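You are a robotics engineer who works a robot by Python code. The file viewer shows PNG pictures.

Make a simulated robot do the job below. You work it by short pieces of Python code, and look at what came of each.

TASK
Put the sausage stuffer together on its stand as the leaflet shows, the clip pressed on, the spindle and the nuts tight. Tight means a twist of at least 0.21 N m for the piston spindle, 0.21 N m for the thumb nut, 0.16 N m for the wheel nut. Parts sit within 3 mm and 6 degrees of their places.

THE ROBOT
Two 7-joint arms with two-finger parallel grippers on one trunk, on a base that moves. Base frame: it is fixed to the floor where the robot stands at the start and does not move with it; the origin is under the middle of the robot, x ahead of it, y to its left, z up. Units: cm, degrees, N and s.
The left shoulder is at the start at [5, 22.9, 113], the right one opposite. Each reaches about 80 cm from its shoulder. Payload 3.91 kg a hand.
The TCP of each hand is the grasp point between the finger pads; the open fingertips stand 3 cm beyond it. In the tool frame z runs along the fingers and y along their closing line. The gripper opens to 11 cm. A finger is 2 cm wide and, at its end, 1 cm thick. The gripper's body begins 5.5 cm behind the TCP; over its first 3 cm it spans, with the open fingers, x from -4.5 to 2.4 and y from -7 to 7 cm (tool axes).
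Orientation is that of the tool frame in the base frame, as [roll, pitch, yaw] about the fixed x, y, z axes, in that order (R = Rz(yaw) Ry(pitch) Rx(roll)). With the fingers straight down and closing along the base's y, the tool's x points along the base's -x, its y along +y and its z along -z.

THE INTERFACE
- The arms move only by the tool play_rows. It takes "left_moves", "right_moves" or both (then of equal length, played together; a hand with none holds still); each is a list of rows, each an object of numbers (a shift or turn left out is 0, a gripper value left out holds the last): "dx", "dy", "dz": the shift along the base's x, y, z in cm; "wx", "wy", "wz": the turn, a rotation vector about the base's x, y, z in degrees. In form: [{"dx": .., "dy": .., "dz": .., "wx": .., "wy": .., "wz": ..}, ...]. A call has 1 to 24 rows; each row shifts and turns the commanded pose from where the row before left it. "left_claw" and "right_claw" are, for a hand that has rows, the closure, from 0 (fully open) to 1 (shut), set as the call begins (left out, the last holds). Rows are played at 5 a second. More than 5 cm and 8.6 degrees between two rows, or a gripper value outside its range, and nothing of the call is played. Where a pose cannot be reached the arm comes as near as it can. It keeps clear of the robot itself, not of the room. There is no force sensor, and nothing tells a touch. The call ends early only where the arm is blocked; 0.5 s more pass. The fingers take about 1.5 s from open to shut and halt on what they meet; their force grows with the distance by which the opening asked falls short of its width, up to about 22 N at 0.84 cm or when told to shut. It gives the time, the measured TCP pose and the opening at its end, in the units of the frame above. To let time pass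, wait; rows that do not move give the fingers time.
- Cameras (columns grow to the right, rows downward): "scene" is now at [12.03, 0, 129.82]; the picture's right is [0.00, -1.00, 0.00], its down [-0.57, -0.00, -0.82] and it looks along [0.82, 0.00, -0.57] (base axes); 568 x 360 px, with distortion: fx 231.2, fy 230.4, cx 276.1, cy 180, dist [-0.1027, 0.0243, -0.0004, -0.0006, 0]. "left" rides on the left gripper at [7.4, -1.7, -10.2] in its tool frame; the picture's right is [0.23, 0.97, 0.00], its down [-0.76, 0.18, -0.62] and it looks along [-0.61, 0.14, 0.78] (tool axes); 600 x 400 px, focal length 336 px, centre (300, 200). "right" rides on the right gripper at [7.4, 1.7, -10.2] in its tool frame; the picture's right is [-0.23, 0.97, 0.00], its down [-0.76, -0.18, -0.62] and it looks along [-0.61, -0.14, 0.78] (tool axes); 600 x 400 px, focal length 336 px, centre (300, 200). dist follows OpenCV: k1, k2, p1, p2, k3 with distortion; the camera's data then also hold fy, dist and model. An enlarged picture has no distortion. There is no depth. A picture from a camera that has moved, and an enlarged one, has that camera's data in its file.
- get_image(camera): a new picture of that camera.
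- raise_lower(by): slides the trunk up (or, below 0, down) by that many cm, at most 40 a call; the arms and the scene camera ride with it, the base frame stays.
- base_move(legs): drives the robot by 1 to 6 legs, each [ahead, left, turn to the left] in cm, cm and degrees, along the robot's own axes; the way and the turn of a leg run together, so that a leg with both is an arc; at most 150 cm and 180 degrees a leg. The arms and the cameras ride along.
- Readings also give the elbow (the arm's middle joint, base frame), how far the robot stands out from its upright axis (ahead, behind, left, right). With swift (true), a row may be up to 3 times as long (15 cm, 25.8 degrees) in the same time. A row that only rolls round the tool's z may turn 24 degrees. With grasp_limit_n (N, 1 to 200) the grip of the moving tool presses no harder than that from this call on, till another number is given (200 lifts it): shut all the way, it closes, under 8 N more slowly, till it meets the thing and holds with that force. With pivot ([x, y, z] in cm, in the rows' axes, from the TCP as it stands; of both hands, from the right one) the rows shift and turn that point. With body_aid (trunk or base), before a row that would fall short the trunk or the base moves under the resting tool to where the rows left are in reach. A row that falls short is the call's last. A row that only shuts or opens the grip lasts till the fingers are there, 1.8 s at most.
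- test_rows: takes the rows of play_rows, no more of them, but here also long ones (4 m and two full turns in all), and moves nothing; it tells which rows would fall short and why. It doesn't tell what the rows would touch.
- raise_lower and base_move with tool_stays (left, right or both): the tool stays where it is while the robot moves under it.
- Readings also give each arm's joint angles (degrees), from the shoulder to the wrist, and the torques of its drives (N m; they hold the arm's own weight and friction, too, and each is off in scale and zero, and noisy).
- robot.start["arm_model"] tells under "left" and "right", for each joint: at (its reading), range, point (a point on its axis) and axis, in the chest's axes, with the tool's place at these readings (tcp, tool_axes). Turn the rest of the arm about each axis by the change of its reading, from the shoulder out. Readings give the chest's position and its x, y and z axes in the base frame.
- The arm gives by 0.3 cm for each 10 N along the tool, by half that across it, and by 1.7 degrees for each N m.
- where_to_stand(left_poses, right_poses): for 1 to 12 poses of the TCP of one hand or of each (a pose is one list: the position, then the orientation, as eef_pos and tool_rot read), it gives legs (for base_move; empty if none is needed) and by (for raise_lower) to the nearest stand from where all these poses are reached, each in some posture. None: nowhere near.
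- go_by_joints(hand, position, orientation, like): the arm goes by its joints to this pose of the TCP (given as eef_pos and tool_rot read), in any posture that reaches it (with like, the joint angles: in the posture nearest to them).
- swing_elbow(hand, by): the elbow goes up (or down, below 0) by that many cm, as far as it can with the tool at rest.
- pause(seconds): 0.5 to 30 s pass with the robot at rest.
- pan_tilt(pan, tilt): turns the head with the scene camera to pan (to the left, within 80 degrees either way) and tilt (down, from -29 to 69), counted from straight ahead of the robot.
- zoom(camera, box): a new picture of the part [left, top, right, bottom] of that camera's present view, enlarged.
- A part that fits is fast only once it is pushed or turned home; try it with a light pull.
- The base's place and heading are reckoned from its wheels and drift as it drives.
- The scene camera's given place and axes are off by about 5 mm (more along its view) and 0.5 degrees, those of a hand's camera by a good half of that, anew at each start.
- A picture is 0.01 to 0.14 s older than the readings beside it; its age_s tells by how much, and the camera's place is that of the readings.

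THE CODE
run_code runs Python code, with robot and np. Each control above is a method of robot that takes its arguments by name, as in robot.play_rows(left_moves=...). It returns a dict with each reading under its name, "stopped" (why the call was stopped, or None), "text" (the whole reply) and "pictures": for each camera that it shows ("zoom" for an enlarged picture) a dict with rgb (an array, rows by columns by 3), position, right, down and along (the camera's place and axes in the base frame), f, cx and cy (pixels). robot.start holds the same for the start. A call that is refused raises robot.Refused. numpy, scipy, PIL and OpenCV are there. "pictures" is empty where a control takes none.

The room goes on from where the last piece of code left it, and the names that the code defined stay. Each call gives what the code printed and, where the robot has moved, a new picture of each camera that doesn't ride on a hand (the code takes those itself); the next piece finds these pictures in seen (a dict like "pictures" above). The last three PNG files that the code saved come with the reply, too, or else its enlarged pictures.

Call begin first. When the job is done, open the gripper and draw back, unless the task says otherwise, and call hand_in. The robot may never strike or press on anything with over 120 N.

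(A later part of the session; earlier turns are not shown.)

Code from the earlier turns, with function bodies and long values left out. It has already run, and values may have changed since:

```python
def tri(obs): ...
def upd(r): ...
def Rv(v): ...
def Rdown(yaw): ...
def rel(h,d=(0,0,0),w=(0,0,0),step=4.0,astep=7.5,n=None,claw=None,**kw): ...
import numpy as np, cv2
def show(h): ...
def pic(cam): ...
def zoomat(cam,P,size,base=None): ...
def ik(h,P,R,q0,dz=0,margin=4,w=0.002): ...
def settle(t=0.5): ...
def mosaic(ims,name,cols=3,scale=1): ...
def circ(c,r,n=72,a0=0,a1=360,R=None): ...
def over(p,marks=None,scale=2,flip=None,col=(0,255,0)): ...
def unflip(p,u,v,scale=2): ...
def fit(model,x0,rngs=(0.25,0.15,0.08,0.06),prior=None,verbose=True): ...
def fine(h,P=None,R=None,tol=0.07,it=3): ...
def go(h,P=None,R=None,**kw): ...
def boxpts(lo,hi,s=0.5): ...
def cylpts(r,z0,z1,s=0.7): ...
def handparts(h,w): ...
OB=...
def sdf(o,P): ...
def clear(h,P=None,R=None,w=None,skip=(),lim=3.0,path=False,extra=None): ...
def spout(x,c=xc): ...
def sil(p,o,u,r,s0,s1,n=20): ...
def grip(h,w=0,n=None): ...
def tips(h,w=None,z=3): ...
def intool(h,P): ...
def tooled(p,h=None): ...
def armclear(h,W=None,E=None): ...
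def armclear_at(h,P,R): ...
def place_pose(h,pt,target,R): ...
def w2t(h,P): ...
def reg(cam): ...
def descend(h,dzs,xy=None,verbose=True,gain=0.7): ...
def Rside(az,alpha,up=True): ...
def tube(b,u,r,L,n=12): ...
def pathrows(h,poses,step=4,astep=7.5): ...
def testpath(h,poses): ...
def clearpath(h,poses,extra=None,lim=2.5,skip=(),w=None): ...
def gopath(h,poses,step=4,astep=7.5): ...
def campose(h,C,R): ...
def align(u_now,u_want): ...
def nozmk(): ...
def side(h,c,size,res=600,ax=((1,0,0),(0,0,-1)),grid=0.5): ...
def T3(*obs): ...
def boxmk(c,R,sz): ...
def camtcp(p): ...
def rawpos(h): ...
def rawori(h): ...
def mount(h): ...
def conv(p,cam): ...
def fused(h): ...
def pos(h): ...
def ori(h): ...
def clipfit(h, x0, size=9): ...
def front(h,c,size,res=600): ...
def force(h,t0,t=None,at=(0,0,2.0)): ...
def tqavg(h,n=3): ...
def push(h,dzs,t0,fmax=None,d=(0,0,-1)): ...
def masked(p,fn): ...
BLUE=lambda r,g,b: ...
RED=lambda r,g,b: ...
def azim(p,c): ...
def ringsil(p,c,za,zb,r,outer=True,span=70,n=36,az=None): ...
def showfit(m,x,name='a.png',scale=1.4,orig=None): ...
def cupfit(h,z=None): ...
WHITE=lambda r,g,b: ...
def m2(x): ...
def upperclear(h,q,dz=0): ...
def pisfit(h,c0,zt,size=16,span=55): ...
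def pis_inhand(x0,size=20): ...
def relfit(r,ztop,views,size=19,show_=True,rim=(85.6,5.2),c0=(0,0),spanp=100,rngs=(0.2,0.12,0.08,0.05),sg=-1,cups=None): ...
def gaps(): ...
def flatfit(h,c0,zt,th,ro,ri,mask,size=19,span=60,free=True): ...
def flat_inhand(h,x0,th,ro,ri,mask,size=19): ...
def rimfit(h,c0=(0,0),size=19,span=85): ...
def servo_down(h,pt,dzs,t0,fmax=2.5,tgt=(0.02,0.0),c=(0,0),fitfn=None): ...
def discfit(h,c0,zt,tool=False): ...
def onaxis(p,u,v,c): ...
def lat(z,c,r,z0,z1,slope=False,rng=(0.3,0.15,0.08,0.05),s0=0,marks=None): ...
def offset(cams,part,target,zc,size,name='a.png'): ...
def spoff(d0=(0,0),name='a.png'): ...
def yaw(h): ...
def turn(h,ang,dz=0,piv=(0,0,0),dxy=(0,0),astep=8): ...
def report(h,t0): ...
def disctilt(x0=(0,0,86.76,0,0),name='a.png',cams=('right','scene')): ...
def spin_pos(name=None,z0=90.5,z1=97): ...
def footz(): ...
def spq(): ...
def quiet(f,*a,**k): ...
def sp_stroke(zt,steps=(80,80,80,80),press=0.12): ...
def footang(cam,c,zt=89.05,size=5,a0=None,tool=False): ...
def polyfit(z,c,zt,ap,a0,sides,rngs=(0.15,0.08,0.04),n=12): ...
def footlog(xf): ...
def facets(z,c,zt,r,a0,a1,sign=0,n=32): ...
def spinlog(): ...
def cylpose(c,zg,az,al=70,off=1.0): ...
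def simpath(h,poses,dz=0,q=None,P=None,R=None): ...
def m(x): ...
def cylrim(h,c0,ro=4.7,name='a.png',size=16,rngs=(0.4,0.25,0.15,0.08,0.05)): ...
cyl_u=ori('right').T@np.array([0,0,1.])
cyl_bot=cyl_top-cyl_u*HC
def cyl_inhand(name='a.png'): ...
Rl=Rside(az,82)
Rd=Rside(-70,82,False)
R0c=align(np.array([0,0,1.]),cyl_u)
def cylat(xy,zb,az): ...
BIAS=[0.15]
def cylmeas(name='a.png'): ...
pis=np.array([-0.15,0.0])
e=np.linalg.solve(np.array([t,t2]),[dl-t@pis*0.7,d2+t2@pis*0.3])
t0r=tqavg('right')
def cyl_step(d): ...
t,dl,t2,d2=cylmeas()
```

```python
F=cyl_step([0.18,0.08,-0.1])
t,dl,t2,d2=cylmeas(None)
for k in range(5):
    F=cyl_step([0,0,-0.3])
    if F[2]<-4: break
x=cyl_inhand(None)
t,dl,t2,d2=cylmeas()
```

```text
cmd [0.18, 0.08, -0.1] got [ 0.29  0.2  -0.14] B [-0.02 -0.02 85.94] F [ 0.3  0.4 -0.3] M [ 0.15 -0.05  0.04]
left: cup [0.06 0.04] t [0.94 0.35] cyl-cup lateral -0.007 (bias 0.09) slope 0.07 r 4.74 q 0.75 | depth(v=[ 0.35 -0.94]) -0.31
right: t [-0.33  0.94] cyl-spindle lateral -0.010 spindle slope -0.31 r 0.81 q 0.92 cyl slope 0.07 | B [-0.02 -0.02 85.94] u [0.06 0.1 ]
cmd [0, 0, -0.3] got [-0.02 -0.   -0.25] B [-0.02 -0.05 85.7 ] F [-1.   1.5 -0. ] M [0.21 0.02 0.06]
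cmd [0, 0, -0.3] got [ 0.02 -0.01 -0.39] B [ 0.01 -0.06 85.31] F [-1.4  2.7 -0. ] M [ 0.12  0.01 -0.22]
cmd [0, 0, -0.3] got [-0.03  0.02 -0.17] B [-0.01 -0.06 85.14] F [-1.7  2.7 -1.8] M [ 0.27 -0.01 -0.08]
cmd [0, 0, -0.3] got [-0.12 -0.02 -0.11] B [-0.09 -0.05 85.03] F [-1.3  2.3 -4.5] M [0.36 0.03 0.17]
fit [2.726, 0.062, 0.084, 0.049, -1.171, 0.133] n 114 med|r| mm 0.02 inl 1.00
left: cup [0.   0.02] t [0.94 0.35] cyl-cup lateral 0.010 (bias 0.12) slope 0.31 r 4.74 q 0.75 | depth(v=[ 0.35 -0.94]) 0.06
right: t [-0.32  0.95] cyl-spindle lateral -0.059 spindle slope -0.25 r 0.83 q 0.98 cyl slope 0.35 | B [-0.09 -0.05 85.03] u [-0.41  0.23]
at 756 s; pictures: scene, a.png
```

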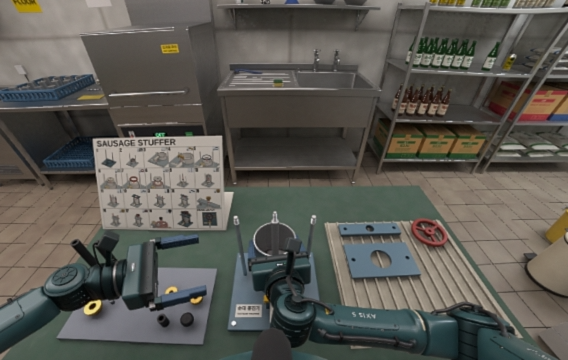

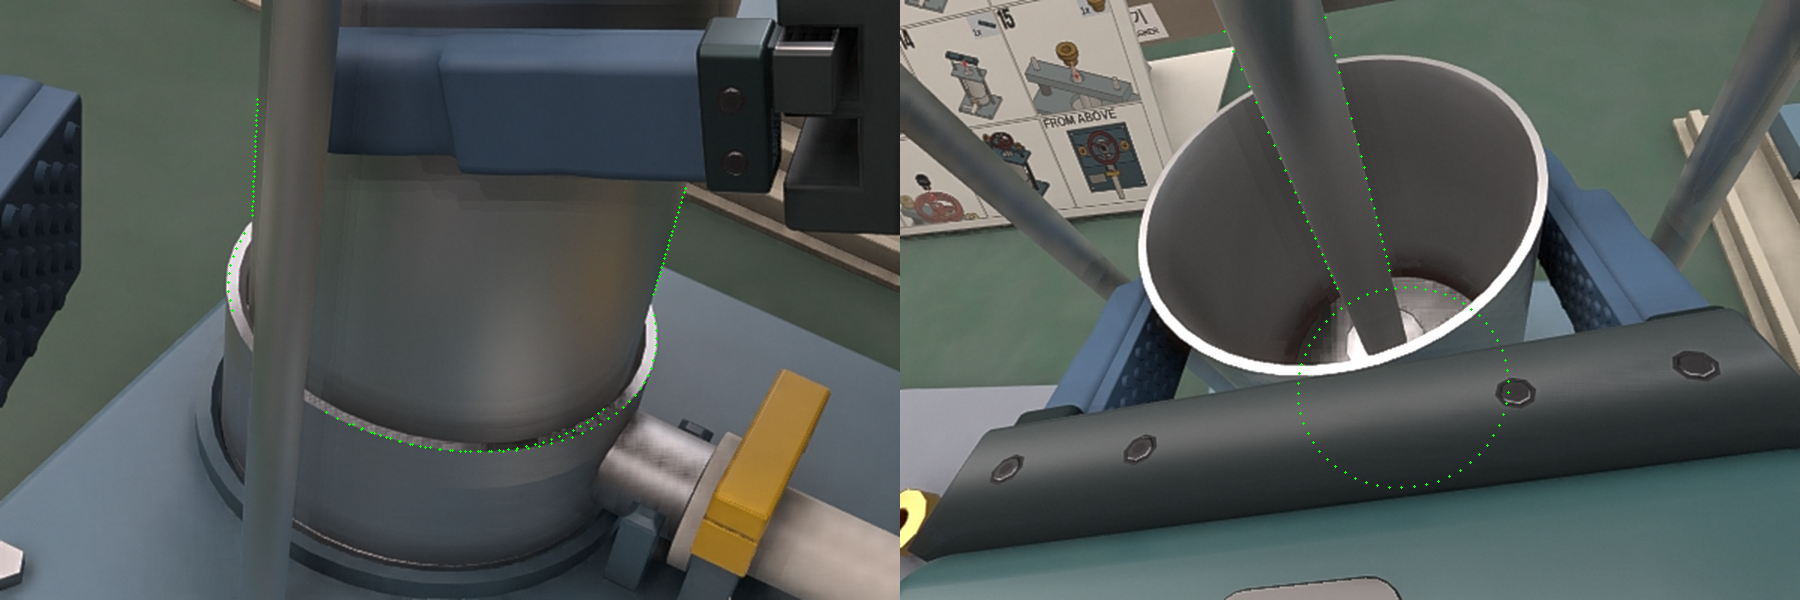

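```python
F=cyl_step([0.03,0,-0.12])
print(grip('right',11)); settle()
def rim3d(h,c0,ro=4.7,ri=4.495,name='a.png',size=18):
    z=zoomat(h,c0,size)
    m=lambda x:[(z,circ(x[:3],ro,72,0,359,Rv([x[3],x[4],0])),-1),(z,circ(x[:3],ri,72,0,359,Rv([x[3],x[4],0])),1)]
    x=fit(m,np.r_[c0,0,0],rngs=(0.25,0.15,0.08,0.05))
    if name: showfit(m,x,name,1.3)
    return x
x=rim3d('right',[0,0,97.0]); show('right')
t,dl,t2,d2=cylmeas('b.png')
```

```text
cmd [0.03, 0, -0.12] got [ 0.05 -0.09 -0.06] B [-0.   -0.1  84.98] F [-0.1  2.9 -6.4] M [0.19 0.2  0.09]
10.97
fit [-0.175, -0.092, 96.902, 0.128, 0.525] n 129 med|r| mm 0.02 inl 1.00
right P [-1.11 -0.1  93.94] rot(vs down) [  99.53    7.08 -141.75] w 10.97 j [  33.6   21.4  -80.9  114.7  -31.5  -80.3 -101.7] tq [ 9.05 -0.82  4.7   3.07 -1.14  0.21 -0.08] elbow [-22.58 -32.25  98.16] chest [-44.13   0.14 122.54]
left: cup [-0.02  0.04] t [0.94 0.35] cyl-cup lateral 0.006 (bias 0.13) slope -0.69 r 4.74 q 0.83 | depth(v=[ 0.35 -0.94]) 0.28
right: t [-0.33  0.94] cyl-spindle lateral 0.002 spindle slope -0.33 r 0.83 q 0.90 cyl slope -0.01 | B [-0.14 -0.01 84.48] u [-0.05 -0.03]
at 759 s; pictures: scene, a.png, b.png
```

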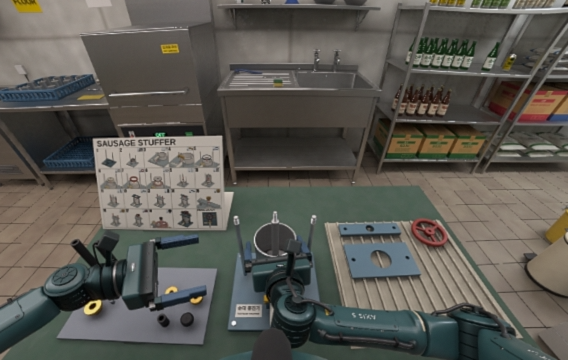

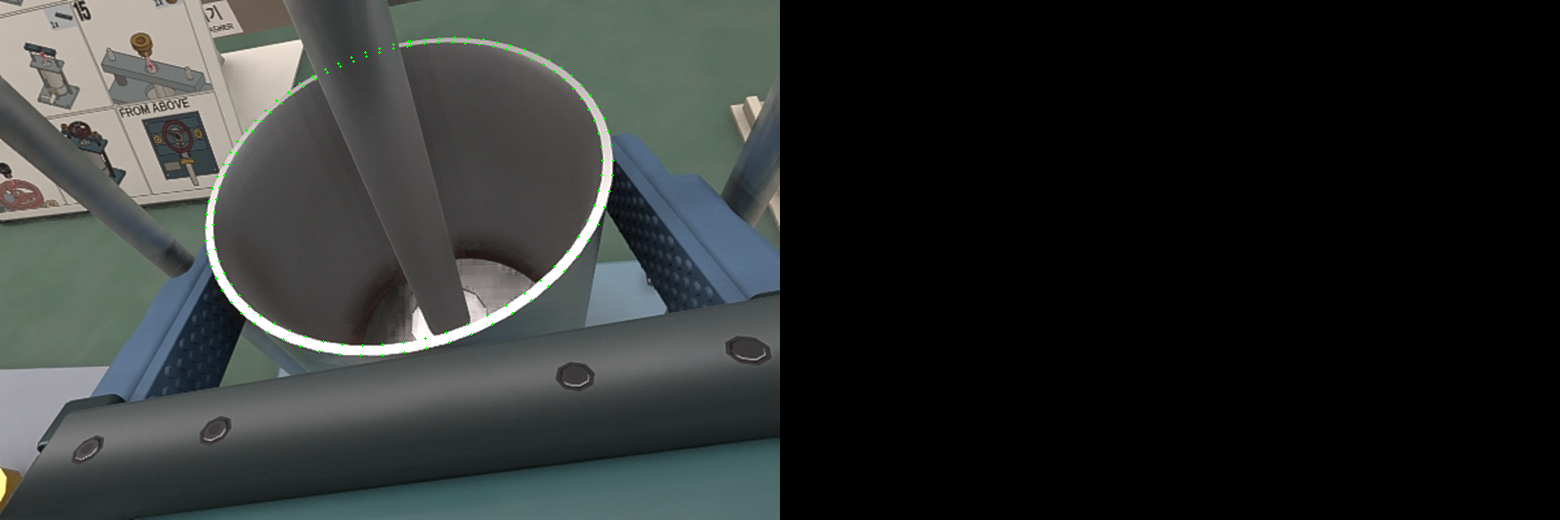

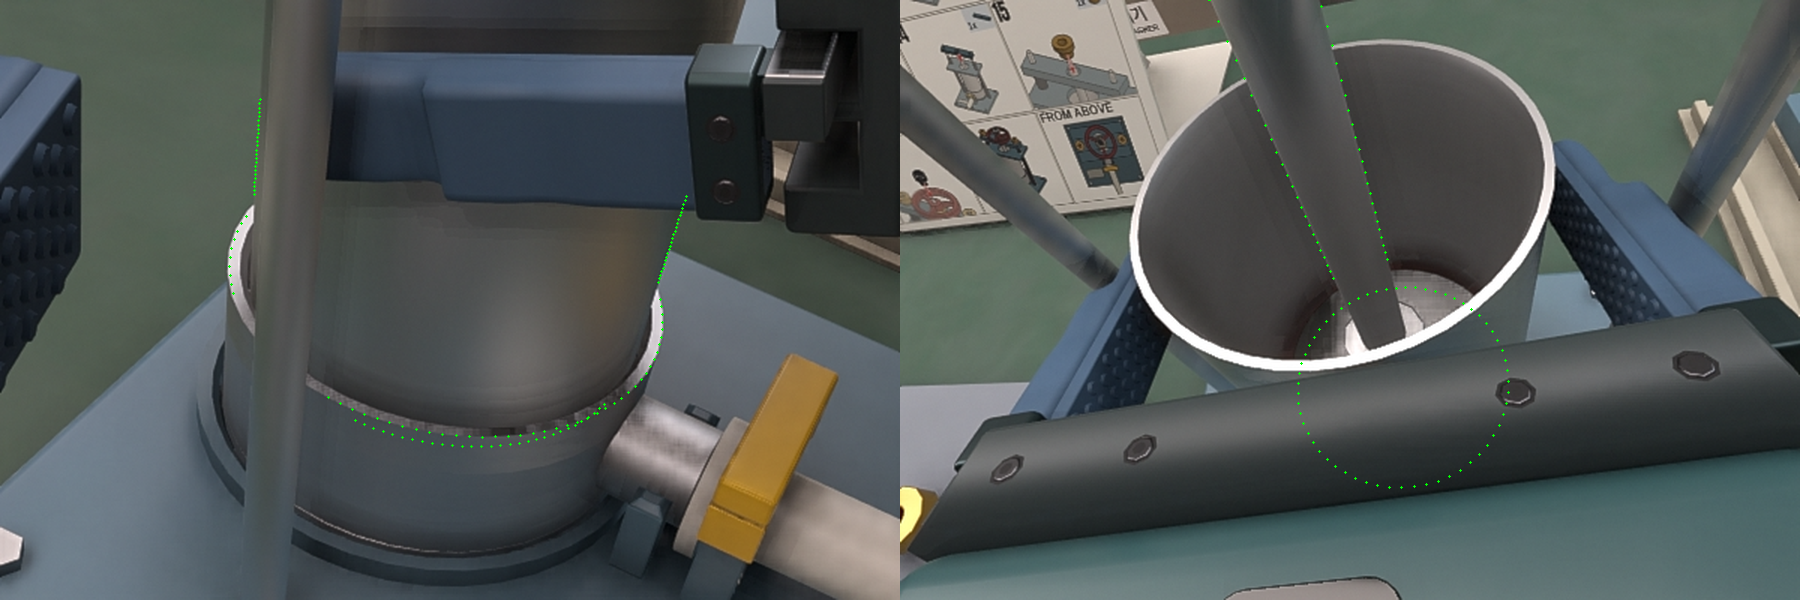

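```python
OB['cylinder']=('cyl',0,0,4.72,85,96.95); OB['spindle']=('cyl',0,0,0.8,89,105.4)
P=pos('right');R=ori('right'); d8=np.array([np.cos(np.radians(8)),np.sin(np.radians(8)),0])
Ro=Rside(80,86); Po=campose('right',[-5,-31,116],Ro)
path=[(P-d8*4+[0,0,0.3],R),(P-d8*9.5+[0,0,1],R),((-11,-8,98),Rside(35,70)),((-9,-18,103),Rside(60,78)),(Po,Ro)]
print(Po,clearpath('right',path),testpath('right',path)); simpath('right',path)
```

```text
[ -5.   -21.19 107.91] {'fingers-rodL': 0.97, 'fingers-rodR': 0.77, 'fingers-cylinder': 0.7, 'body-cylinder': 2.27} every row is in reach
  q [  30.   23.  -84.  121.  -36.  -85. -102.] err 0.00 margin 23 elbow [-24. -33.  97.] {}
  q [  26.   24.  -89.  128.  -43.  -92. -103.] err 0.00 margin 16 elbow [-27. -34.  96.] {}
  q [ 38.  57. -93. 140. -37. -51. -95.] err 1.35 margin 4 elbow [-28. -48. 108.] {}
  q [  57.   88.  -94.  132. -152.  -16.   32.] err 1.01 margin 12 elbow [-37. -54. 121.] {}
  q [ 111.   75. -143.  111. -160.  -52.   49.] err 0.82 margin 4 elbow [-30. -52. 124.] {}
at 759 s; pictures: scene
```

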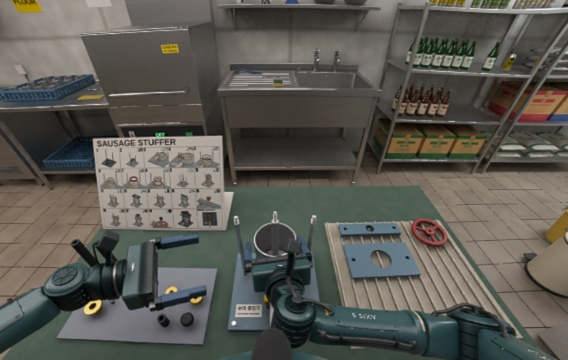

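```python
gopath('right',path[:2],step=2); grip('right',5)
path=[((-8,-9,95),Rside(20,70)),((-3,-18,96),Rside(40,72)),((-3,-20,100),Rside(70,80)),(Po,Ro)]
print(Po,clearpath('right',path),testpath('right',path)); simpath('right',path)
```

```text
[ -5.   -21.19 107.91] {'fingers-cylinder': 2.32} every row is in reach
  q [ 31.  49. -87. 136. -35. -67. -97.] err 0.00 margin 8 elbow [-28. -45. 104.] {}
  q [ 34.  74. -75. 126. -46. -17. -75.] err 0.00 margin 18 elbow [-33. -52. 114.] {}
  q [  88.   73. -126.  110. -159.  -36.   42.] err 0.01 margin 5 elbow [-29. -52. 121.] {}
  q [ 111.   75. -143.  111. -160.  -52.   49.] err 0.82 margin 4 elbow [-30. -52. 124.] {}
at 763 s; pictures: scene
```

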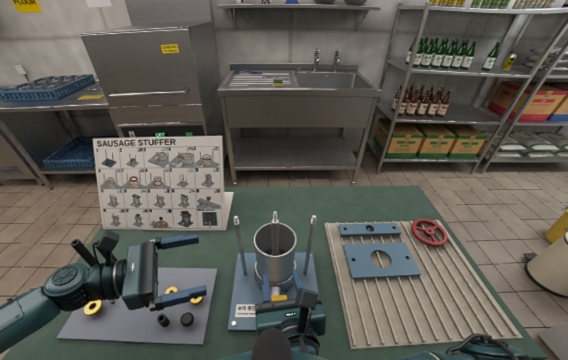

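```python
gopath('right',path[:2]); show('right'); gopath('right',path[2:]); grip('right',11); show('right')
go('left',(-8,17,113),Rl); rel('left',[0,0,0],Rd[:,2]*180,astep=20); settle(); show('left')
pl=[((-6,16,114),Rside(-70,40,False)),((-3,22,114),Rdown(-70))]
print(clearpath('left',pl),testpath('left',pl)); simpath('left',pl)
```

```text
right P [ -2.99 -18.09  95.88] rot(vs down) [  84.9    31.21 -117.18] w 5.01 j [ 35.3  73.7 -76.6 125.8 -47.1 -16.8 -73.3] tq [ 7.06  6.16  5.74  1.97 -0.45 -0.3  -0.1 ] elbow [-32.76 -52.08 114.16] chest [-44.13   0.14 122.54]
right P [ -5.25 -21.09 107.92] rot(vs down) [ 73.4   61.63 -78.69] w 11.03 j [  3.2  64.2 -11.7 111.7 -33.1  56.  -84.5] tq [ 7.29  9.22  6.51  1.14  0.6  -0.06 -0.1 ] elbow [-36.7  -50.73 108.92] chest [-44.13   0.14 122.55]
left P [ -7.76  17.16 112.8 ] rot(vs down) [-49.6  -70.88 -57.1 ] w 10.99 j [ -1.9  39.1  11.9 132.1 106.  -62.9 -42.1] tq [5.42 5.69 2.69 3.13 0.62 0.86 0.12] elbow [-37.86  42.79  98.61] chest [-44.14   0.11 122.52]
{} every row is in reach
  q [ 44.  50. -20. 129.  91. -91.  -8.] err 0.00 margin 15 elbow [-23.  46. 109.] {}
  q [  86.   51.  -66.  112.   96. -111.   -8.] err 0.00 margin 4 elbow [-18.  46. 122.] {}
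at 775 s; pictures: scene
```

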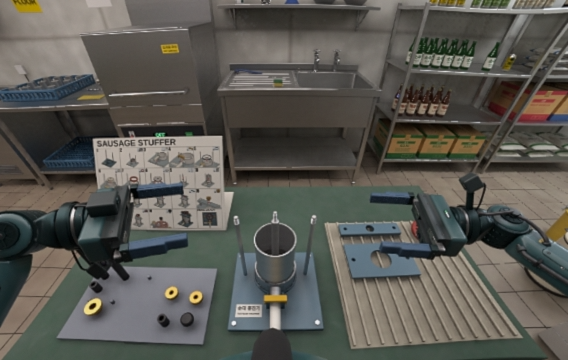

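```python
gopath('left',pl); show('left')
for nm,P in [('pick1',(-1.9,40.9,97.7)),('pick2',(-1.9,46.9,97.7)),('lift',(-1.9,44,104)),('topL',(0,8,121.7)),('topR',(0,-8,121.7)),('seatL',(0,8,98)),('seatR',(0,-8,98))]:
    for dz in (0,4):
        out=[]
        for y in (0,-90,-180):
            q,e=ik('left',np.array(P,float),Rdown(y),np.r_[105,20,-95,95,105,-88,-15+(y+90)],dz); out.append((q.round(0).tolist(),round(e,2)))
        print(nm,dz,out[1],out[0][1],out[2][1])
```

```text
left P [ -2.94  22.07 114.23] rot(vs down) [  0.21   0.06 -70.26] w 10.99 j [  83.    48.7  -59.6  110.9   94.7 -115.2   -8. ] tq [11.41  0.53  4.88 -0.13  0.02  0.09  0.05] elbow [-17.27  44.88 120.58] chest [-44.17   0.09 122.17]
pick1 0 ([96.0, 75.0, -107.0, 102.0, 89.0, -79.0, -63.0], np.float64(0.0)) 0.0 0.0
pick1 4 ([92.0, 73.0, -110.0, 100.0, 88.0, -72.0, -63.0], np.float64(0.0)) 0.0 0.0
pick2 0 ([96.0, 78.0, -107.0, 94.0, 90.0, -79.0, -74.0], np.float64(0.0)) 0.0 0.0
pick2 4 ([92.0, 77.0, -109.0, 92.0, 90.0, -72.0, -74.0], np.float64(0.0)) 0.0 0.0
lift 0 ([102.0, 78.0, -102.0, 99.0, 92.0, -89.0, -69.0], np.float64(0.0)) 0.0 0.0
lift 4 ([98.0, 77.0, -105.0, 99.0, 91.0, -83.0, -69.0], np.float64(0.0)) 0.0 0.0
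topL 0 ([115.0, 25.0, -89.0, 90.0, 113.0, -101.0, -22.0], np.float64(0.0)) 0.0 0.0
topL 4 ([111.0, 27.0, -91.0, 95.0, 110.0, -97.0, -21.0], np.float64(0.0)) 0.0 0.0
topR 0 ([114.0, -3.0, -89.0, 66.0, 112.0, -100.0, -18.0], np.float64(0.0)) 0.0 0.0
topR 4 ([111.0, -2.0, -91.0, 71.0, 110.0, -96.0, -16.0], np.float64(0.0)) 0.0 0.0
seatL 0 ([94.0, 27.0, -105.0, 100.0, 92.0, -77.0, -17.0], np.float64(0.0)) 0.0 0.0
seatL 4 ([90.0, 26.0, -107.0, 98.0, 88.0, -73.0, -17.0], np.float64(0.0)) 0.0 0.0
seatR 0 ([92.0, -1.0, -103.0, 77.0, 95.0, -78.0, -12.0], np.float64(0.0)) 0.0 0.0
seatR 4 ([88.0, -2.0, -105.0, 75.0, 92.0, -75.0, -13.0], np.float64(0.0)) 0.0 0.0
at 778 s; pictures: scene
```

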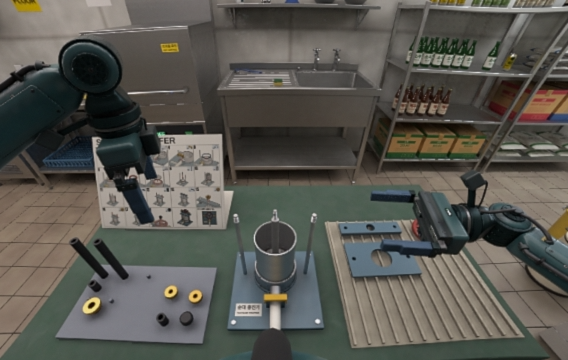

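```python
upd(robot.swing_elbow(hand='left',by=12)); show('left')
print(clear('left',(-1.9,38,106),Rdown(-90),path=True))
go('left',(-1.9,38,106),Rdown(-90)); grip('left',4.5); show('left')
p=pic('left'); z=zoomat('left',[-1.9,42,94],22,p)
mk=[circ([-1.89,40.89,96.7],0.95,24),circ([-1.9,46.89,96.7],0.95,24)]
mosaic([over(p,mk,1.5),over(z,mk,1.5)],'a.png',2)
```

```text
left P [ -2.8   22.19 114.23] rot(vs down) [  0.17   0.12 -70.21] w 10.99 j [ 119.7   51.8 -105.5  110.9  109.6  -91.6  -13.2] tq [10.77 -2.6   5.37 -1.63 -0.05 -0.02  0.1 ] elbow [-20.66  46.15 131.84] chest [-44.08   0.21 121.94]
{}
left P [ -2.12  37.61 105.63] rot(vs down) [  0.08  -0.17 -89.74] w 4.48 j [ 112.1   72.9 -111.5  106.4   96.   -87.7  -57.4] tq [ 9.57 -4.08  5.49 -0.58  0.01  0.07  0.06] elbow [-28.37  51.72 125.58] chest [-44.1    0.11 122.21]
at 784 s; pictures: scene, a.png
```

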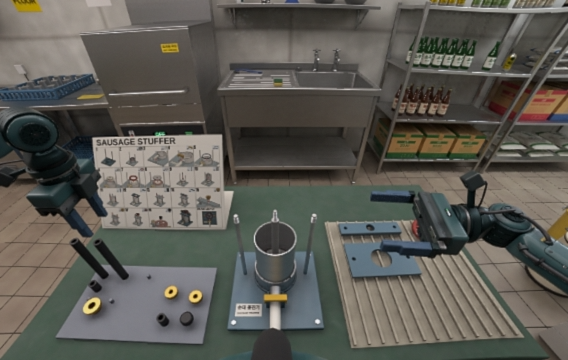

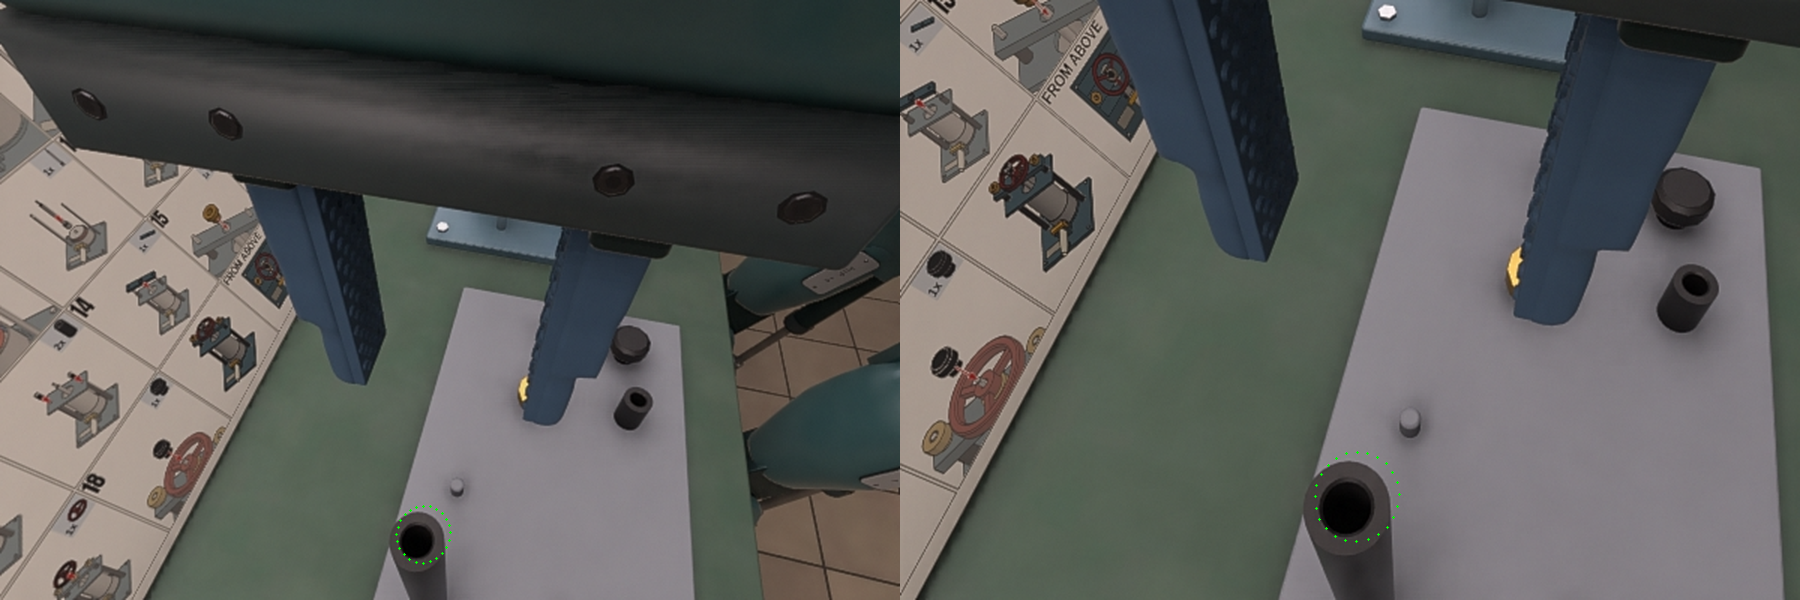

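```python
def ringpics(h,c,size=8): return zoomat(h,c,size)
def ringfit(Z,c0,ro,ri,name='a.png',so=0,si=0,rngs=(0.4,0.25,0.12,0.06),prior=(9,9,9,9,9),span=100):
    def m(x):
        out=[]
        for z in Z:
            a=azim(z,x[:2])
            out.append((z,circ(x[:3],x[3],30,a+180-span,a+180+span),so))
            if ri: out.append((z,circ(x[:3],x[4],30,0,350),si))
        return out
    x=fit(m,np.r_[c0,ro,ri],rngs=rngs,prior=prior)
    if name: showfit(m,x,name,1.2)
    return x
Z=[ringpics('left',[-1.7,41.1,96.7])]
go('left',(-1.8,43,101.7),Rdown(-90)); Z.append(ringpics('left',[-1.7,41.1,96.7]))
x=ringfit(Z,[-1.7,41.1,96.7],0.95,0.58)
```

```text
fit [-1.747, 40.878, 96.277, 0.804, 0.806] n 77 med|r| mm 0.14 inl 0.68
at 785 s; pictures: scene, a.png
```

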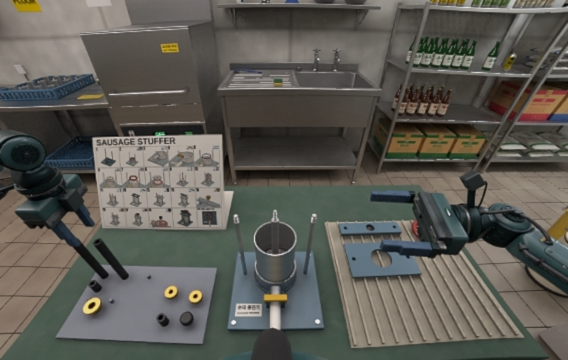

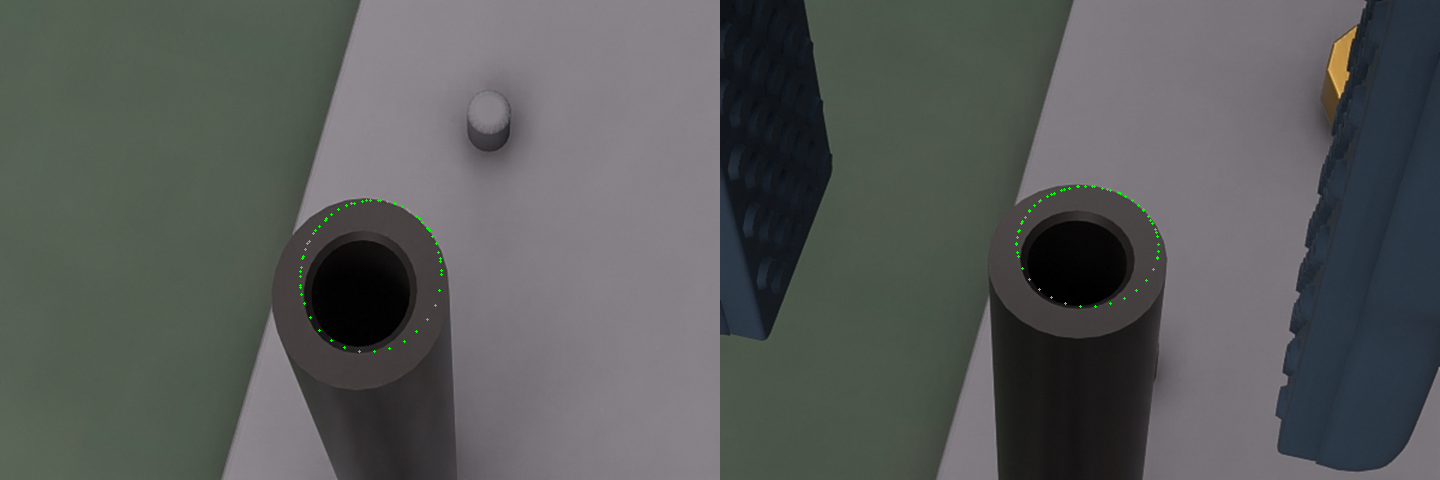

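```python
c=tri([unflip(Z[0],361,293,1.2),unflip(Z[1],357,260,1.2)]); print(c)
c=np.array(c[0] if isinstance(c,tuple) else c)
x=ringfit(Z,c,0.96,0.62,rngs=(0.08,0.05,0.03),span=175)
```

```text
(array([-1.68, 41.1 , 96.27]), [0.01, 0.01])
fit [-1.675, 41.076, 96.264, 1.008, 0.642] n 123 med|r| mm 0.04 inl 0.99
at 785 s; pictures: a.png
```

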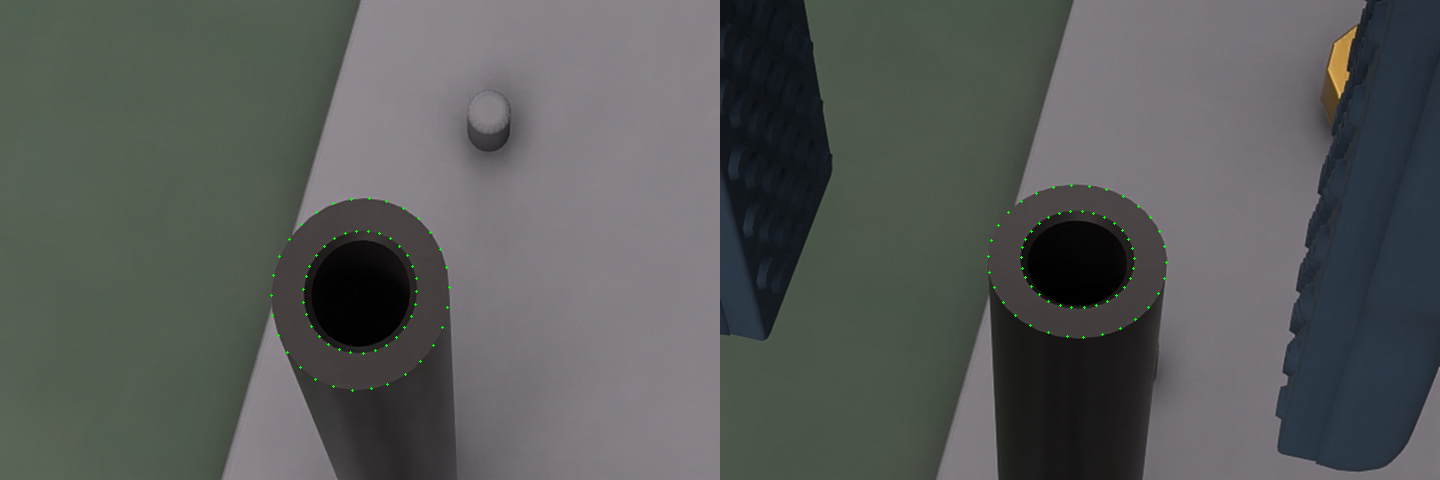

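```python
def ring1(h,c,ro,ri,name=None,rngs=(0.2,0.1,0.05,0.03),size=7,so=0,si=0,fixr=True,span=175):
    z=zoomat(h,c,size)
    return ringfit([z],c,ro,ri,name,so,si,rngs,prior=(9,9,9,0.002,0.05) if fixr else (9,9,0.002,9,9),span=span)
def topgrasp(h,c,zt,depth,yw,w=None,approach=2.0):
    R=Rdown(yw); P=np.array([c[0],c[1],zt+3-depth])-R[:,1]*0.06
    return P,R
xs=ring1('left',x[:3],1.0,0.64)
P,R=topgrasp('left',xs,xs[2],1.65,-90)
go('left',P+[0,0,2.6],R); fine('left',P+[0,0,2.6],R)
xs=ring1('left',xs[:3],1.0,0.64,'a.png')
P,R=topgrasp('left',xs,xs[2],1.65,-90)
go('left',P,R,step=1.5); fine('left',P,R)
xs=ring1('left',xs[:3],1.0,0.64,'b.png'); print('in tool',intool('left',xs[:3])); show('left')
```

```text
fit [-1.7, 41.226, 96.507, 1.0, 0.637] n 63 med|r| mm 0.01 inl 1.00
fit [-1.711, 41.228, 96.48, 1.0, 0.638] n 63 med|r| mm 0.01 inl 1.00
fit [-1.663, 41.221, 96.394, 1.0, 0.638] n 58 med|r| mm 0.01 inl 1.00
in tool [0.05 0.13 1.44]
left P [-1.79 41.17 97.84] rot(vs down) [  0.16   0.13 -89.94] w 4.48 j [ 106.5   73.8 -118.9  101.6   91.7  -76.5  -63.4] tq [ 9.48 -3.65  5.38 -0.37  0.    0.1   0.04] elbow [-29.09  52.21 123.93] chest [-44.17   0.15 121.94]
at 793 s; pictures: scene, a.png, b.png
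```

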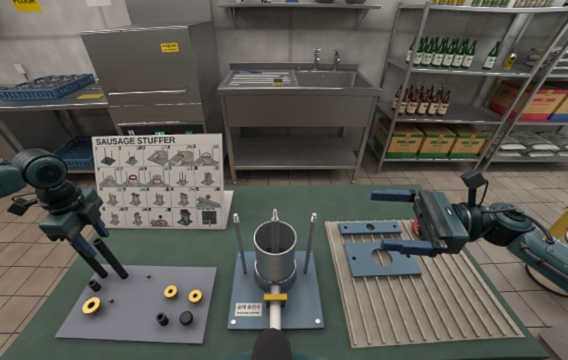

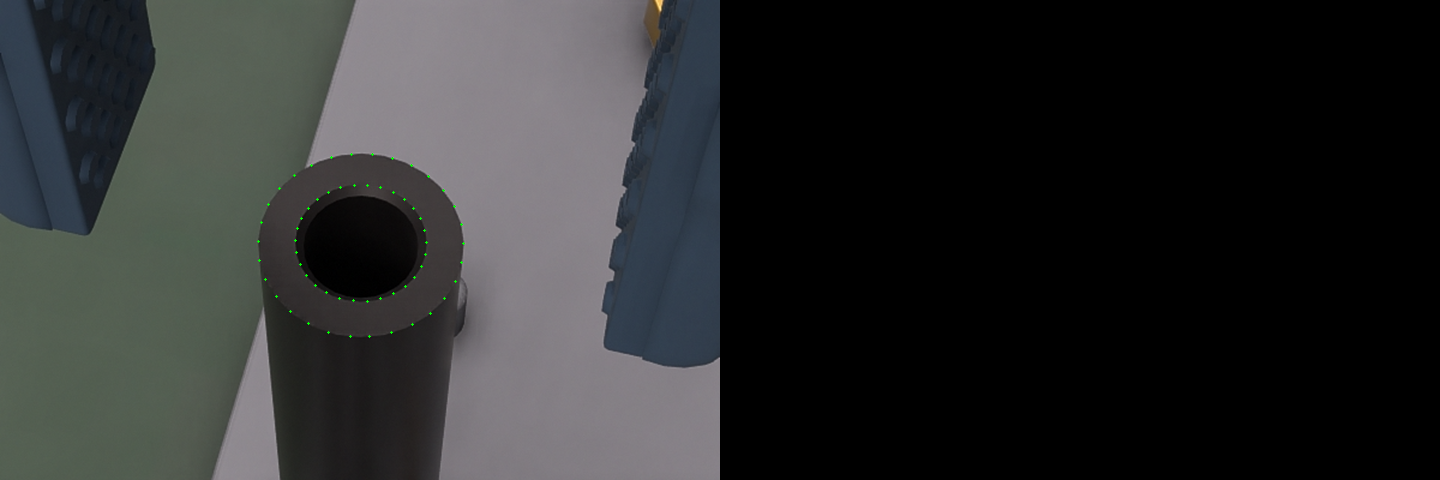

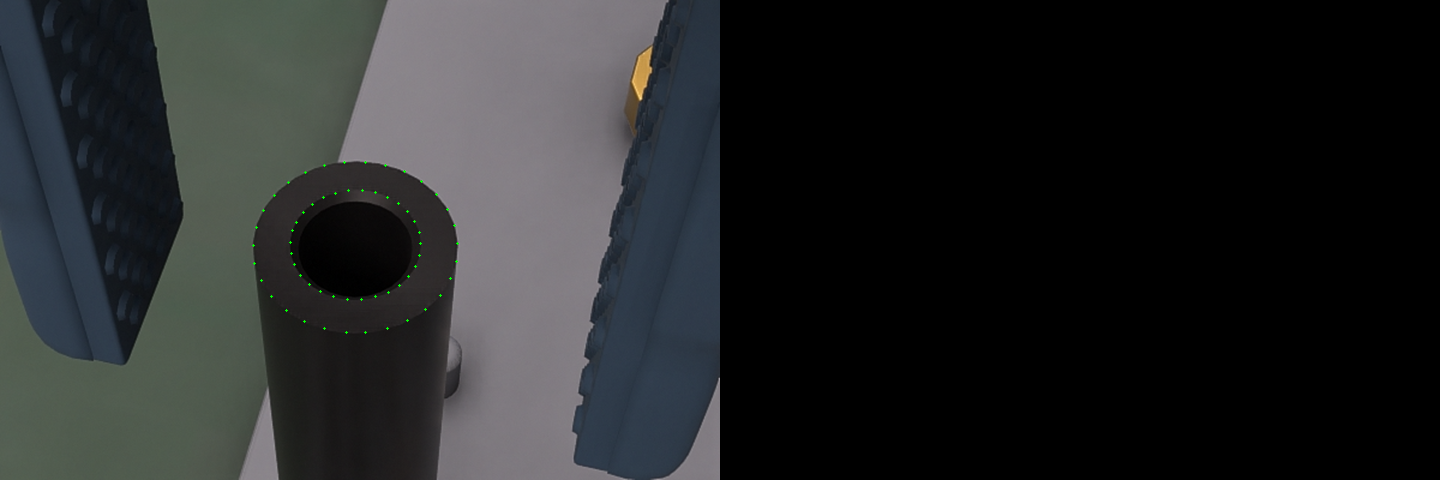

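```python
print(grip('left',0,10),grip('left',0,200))
xs2=ring1('left',xs[:3],1.0,0.64); sl_top=intool('left',xs2[:3]); print('in tool',sl_top)
t0l=tqavg('left')
rel('left',[0,0,2.5],step=0.8); rel('left',[0,0,3]); settle(); print(force('left',t0l))
LS=15.7
T=w2t('left',sl_top)[0]
z=zoomat('left',T-[0,0,10],22); zs=zoomat('scene',T-[0,0,8],30)
mk=[circ(T,1,24),circ(T-[0,0,LS],1,24)]
mosaic([over(z,mk,1.5),over(zs,mk,1.5)],'a.png',2)
```

```text
1.95 1.91
fit [-1.812, 41.327, 96.6, 1.0, 0.598] n 48 med|r| mm 0.05 inl 0.94
in tool [ 0.17 -0.01  1.21]
[ 1.57 -0.61  0.45  0.14  0.28  0.  ]
at 800 s; pictures: scene, a.png
```

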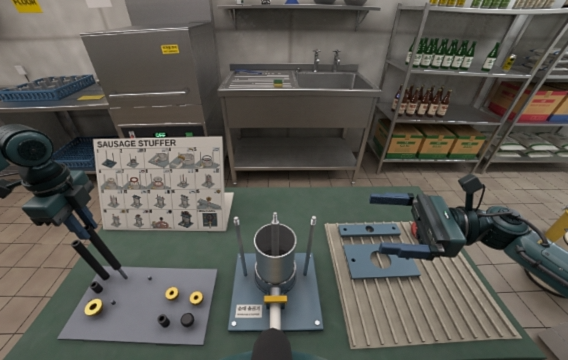

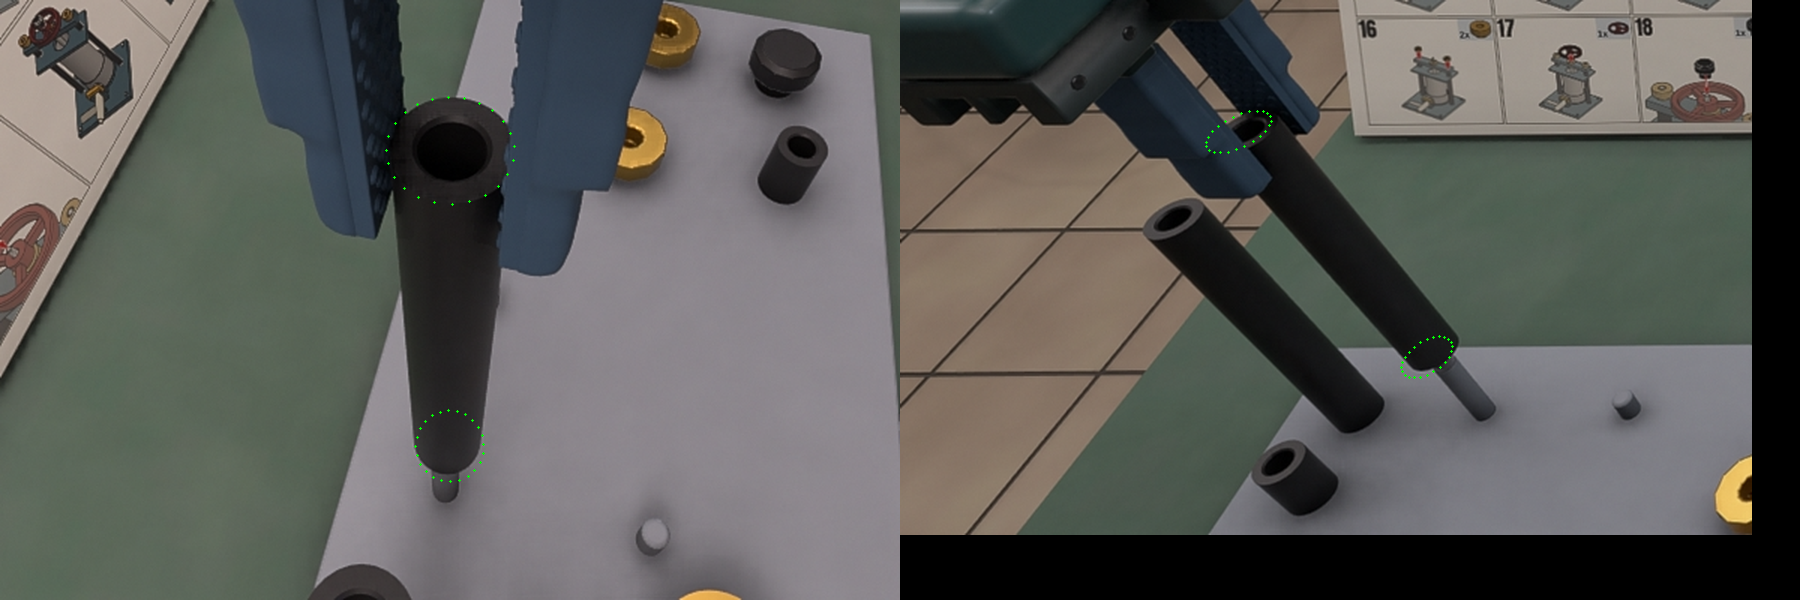

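```python
rel('left',[0,0,5],step=2); settle()
sl_top=np.array([0.05,0.04,1.42]); sl_bot=sl_top+[0,0,LS]
slload=tube(sl_top,[0,0,1],1.0,LS)
OB['peg2']=('cyl',-1.8,41.1,0.45,81,87); OB.pop('sl2',None); OB['sl1']=('cyl',-1.8,47.1,1.0,81,96.5)
R=Rdown(-90)
path=[((-2,30,114),R),((-3,17,123.5),R),((-4,0,123.5),R),((0,-8,122.5),R)]
print(clearpath('left',path,extra=slload),testpath('left',path)); simpath('left',path)
gopath('left',path); show('left')
B=w2t('left',sl_bot)[0]; print(B)
mk=[circ(B,1,24),circ([0,-8,103.85],0.47,16)]
mosaic([over(zoomat(c,[0,-8,105],14),mk,1.2) for c in('left','scene','right')],'a.png',2)
```

```text
{'load-spindle': 1.94, 'load-rodR': 1.55} every row is in reach
  q [ 117.   63. -104.  108.  105.  -96.  -45.] err 0.00 margin 19 elbow [-24.  50. 130.] {}
  q [ 124.   41.  -97.  102.  119. -100.  -28.] err 0.00 margin 15 elbow [-19.  42. 136.] {}
  q [124.  14. -95.  89. 122. -94. -15.] err 0.00 margin 21 elbow [-13.  28. 139.] {}
  q [120.  -3. -96.  66. 121. -95. -21.] err 0.00 margin 20 elbow [-12.  19. 138.] {}
left P [ -0.39  -8.07 122.56] rot(vs down) [ -0.16  -0.09 -89.86] w 1.91 j [121.7  -3.4 -98.5  66.4 123.  -93.6 -21.2] tq [13.43  3.51  4.3  -2.73  0.07  0.09  0.06] elbow [-12.93  19.17 138.74] chest [-44.19   0.09 122.58]
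[ -0.37  -8.07 105.44]
at 805 s; pictures: scene, a.png
```

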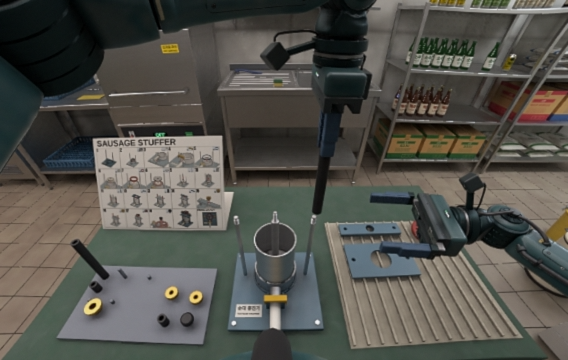

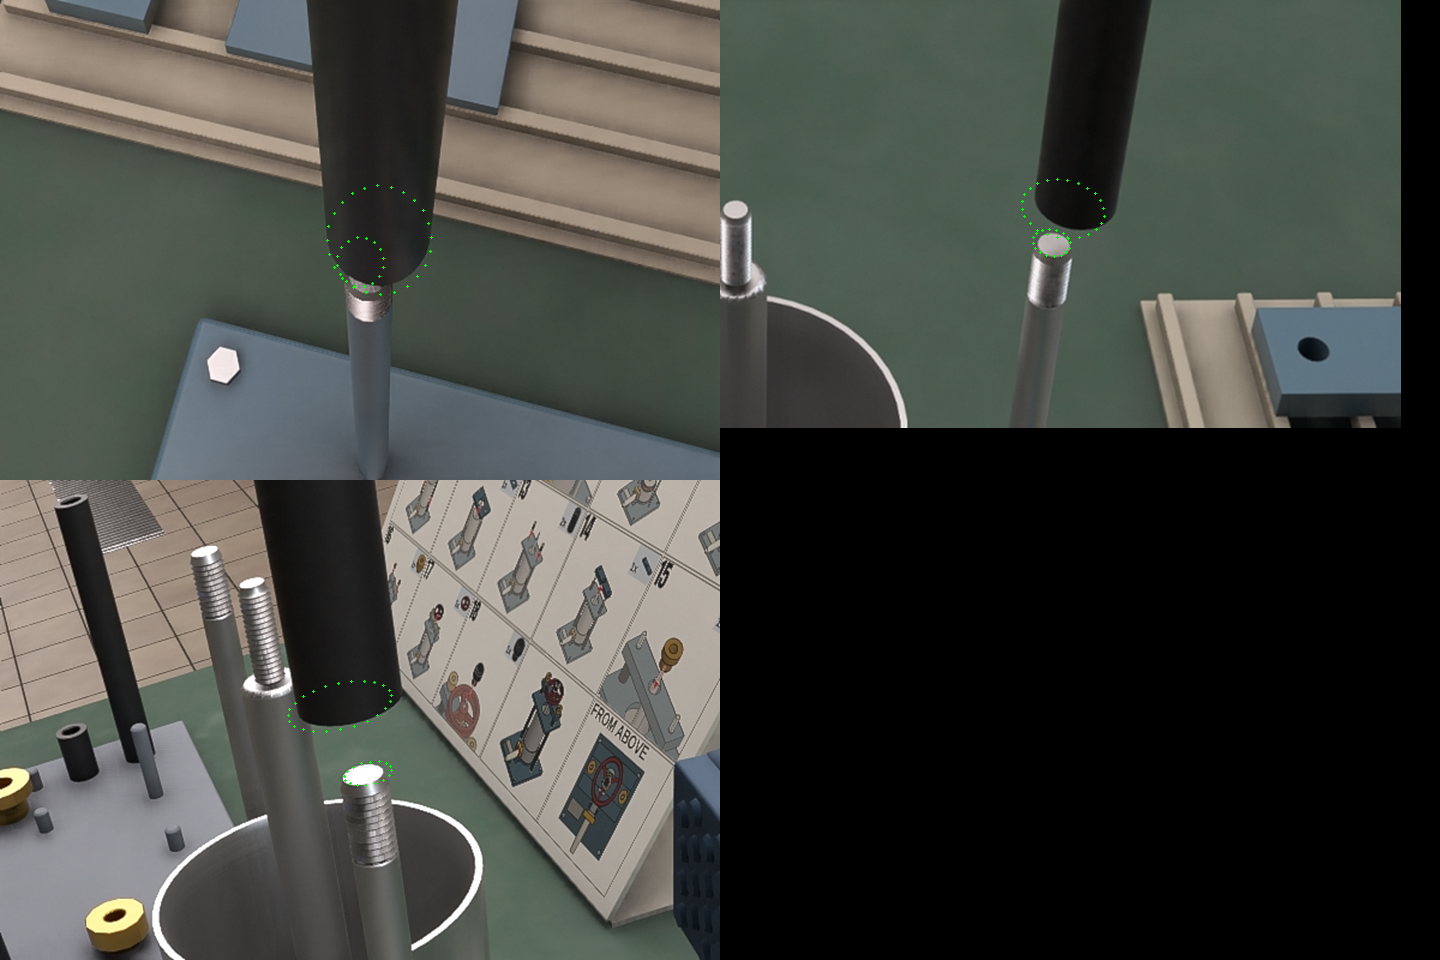

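```python
def sloff(rody,bias,cams=('right','scene'),name='a.png',zr=(97.5,101.3)):
    B=w2t('left',sl_bot)[0]
    return offset(list(cams),(B[:2]+bias,1.0,B[2]+0.4,B[2]+4.2,True),((0,rody),0.47,zr[0],zr[1],False),104,20,name)
d,s=sloff(-8,np.array([0.12,-0.28]),('left','right','scene')); print(d,s)
```

```text
left t[0.97 0.23] d -0.442 slope -0.17 r 1.02/0.27 q 1.00/0.60 tgt 0.08
   right t[-0.98  0.22] d 0.026 slope 0.20 r 0.99/0.49 q 1.00/0.94 tgt 0.12
   scene t[0.24 0.97] d -0.327 slope -0.08 r 0.99/0.45 q 1.00/0.81 tgt -0.11
[-0.23 -0.34] [-0.19 -0.02]
at 805 s; pictures: a.png
```

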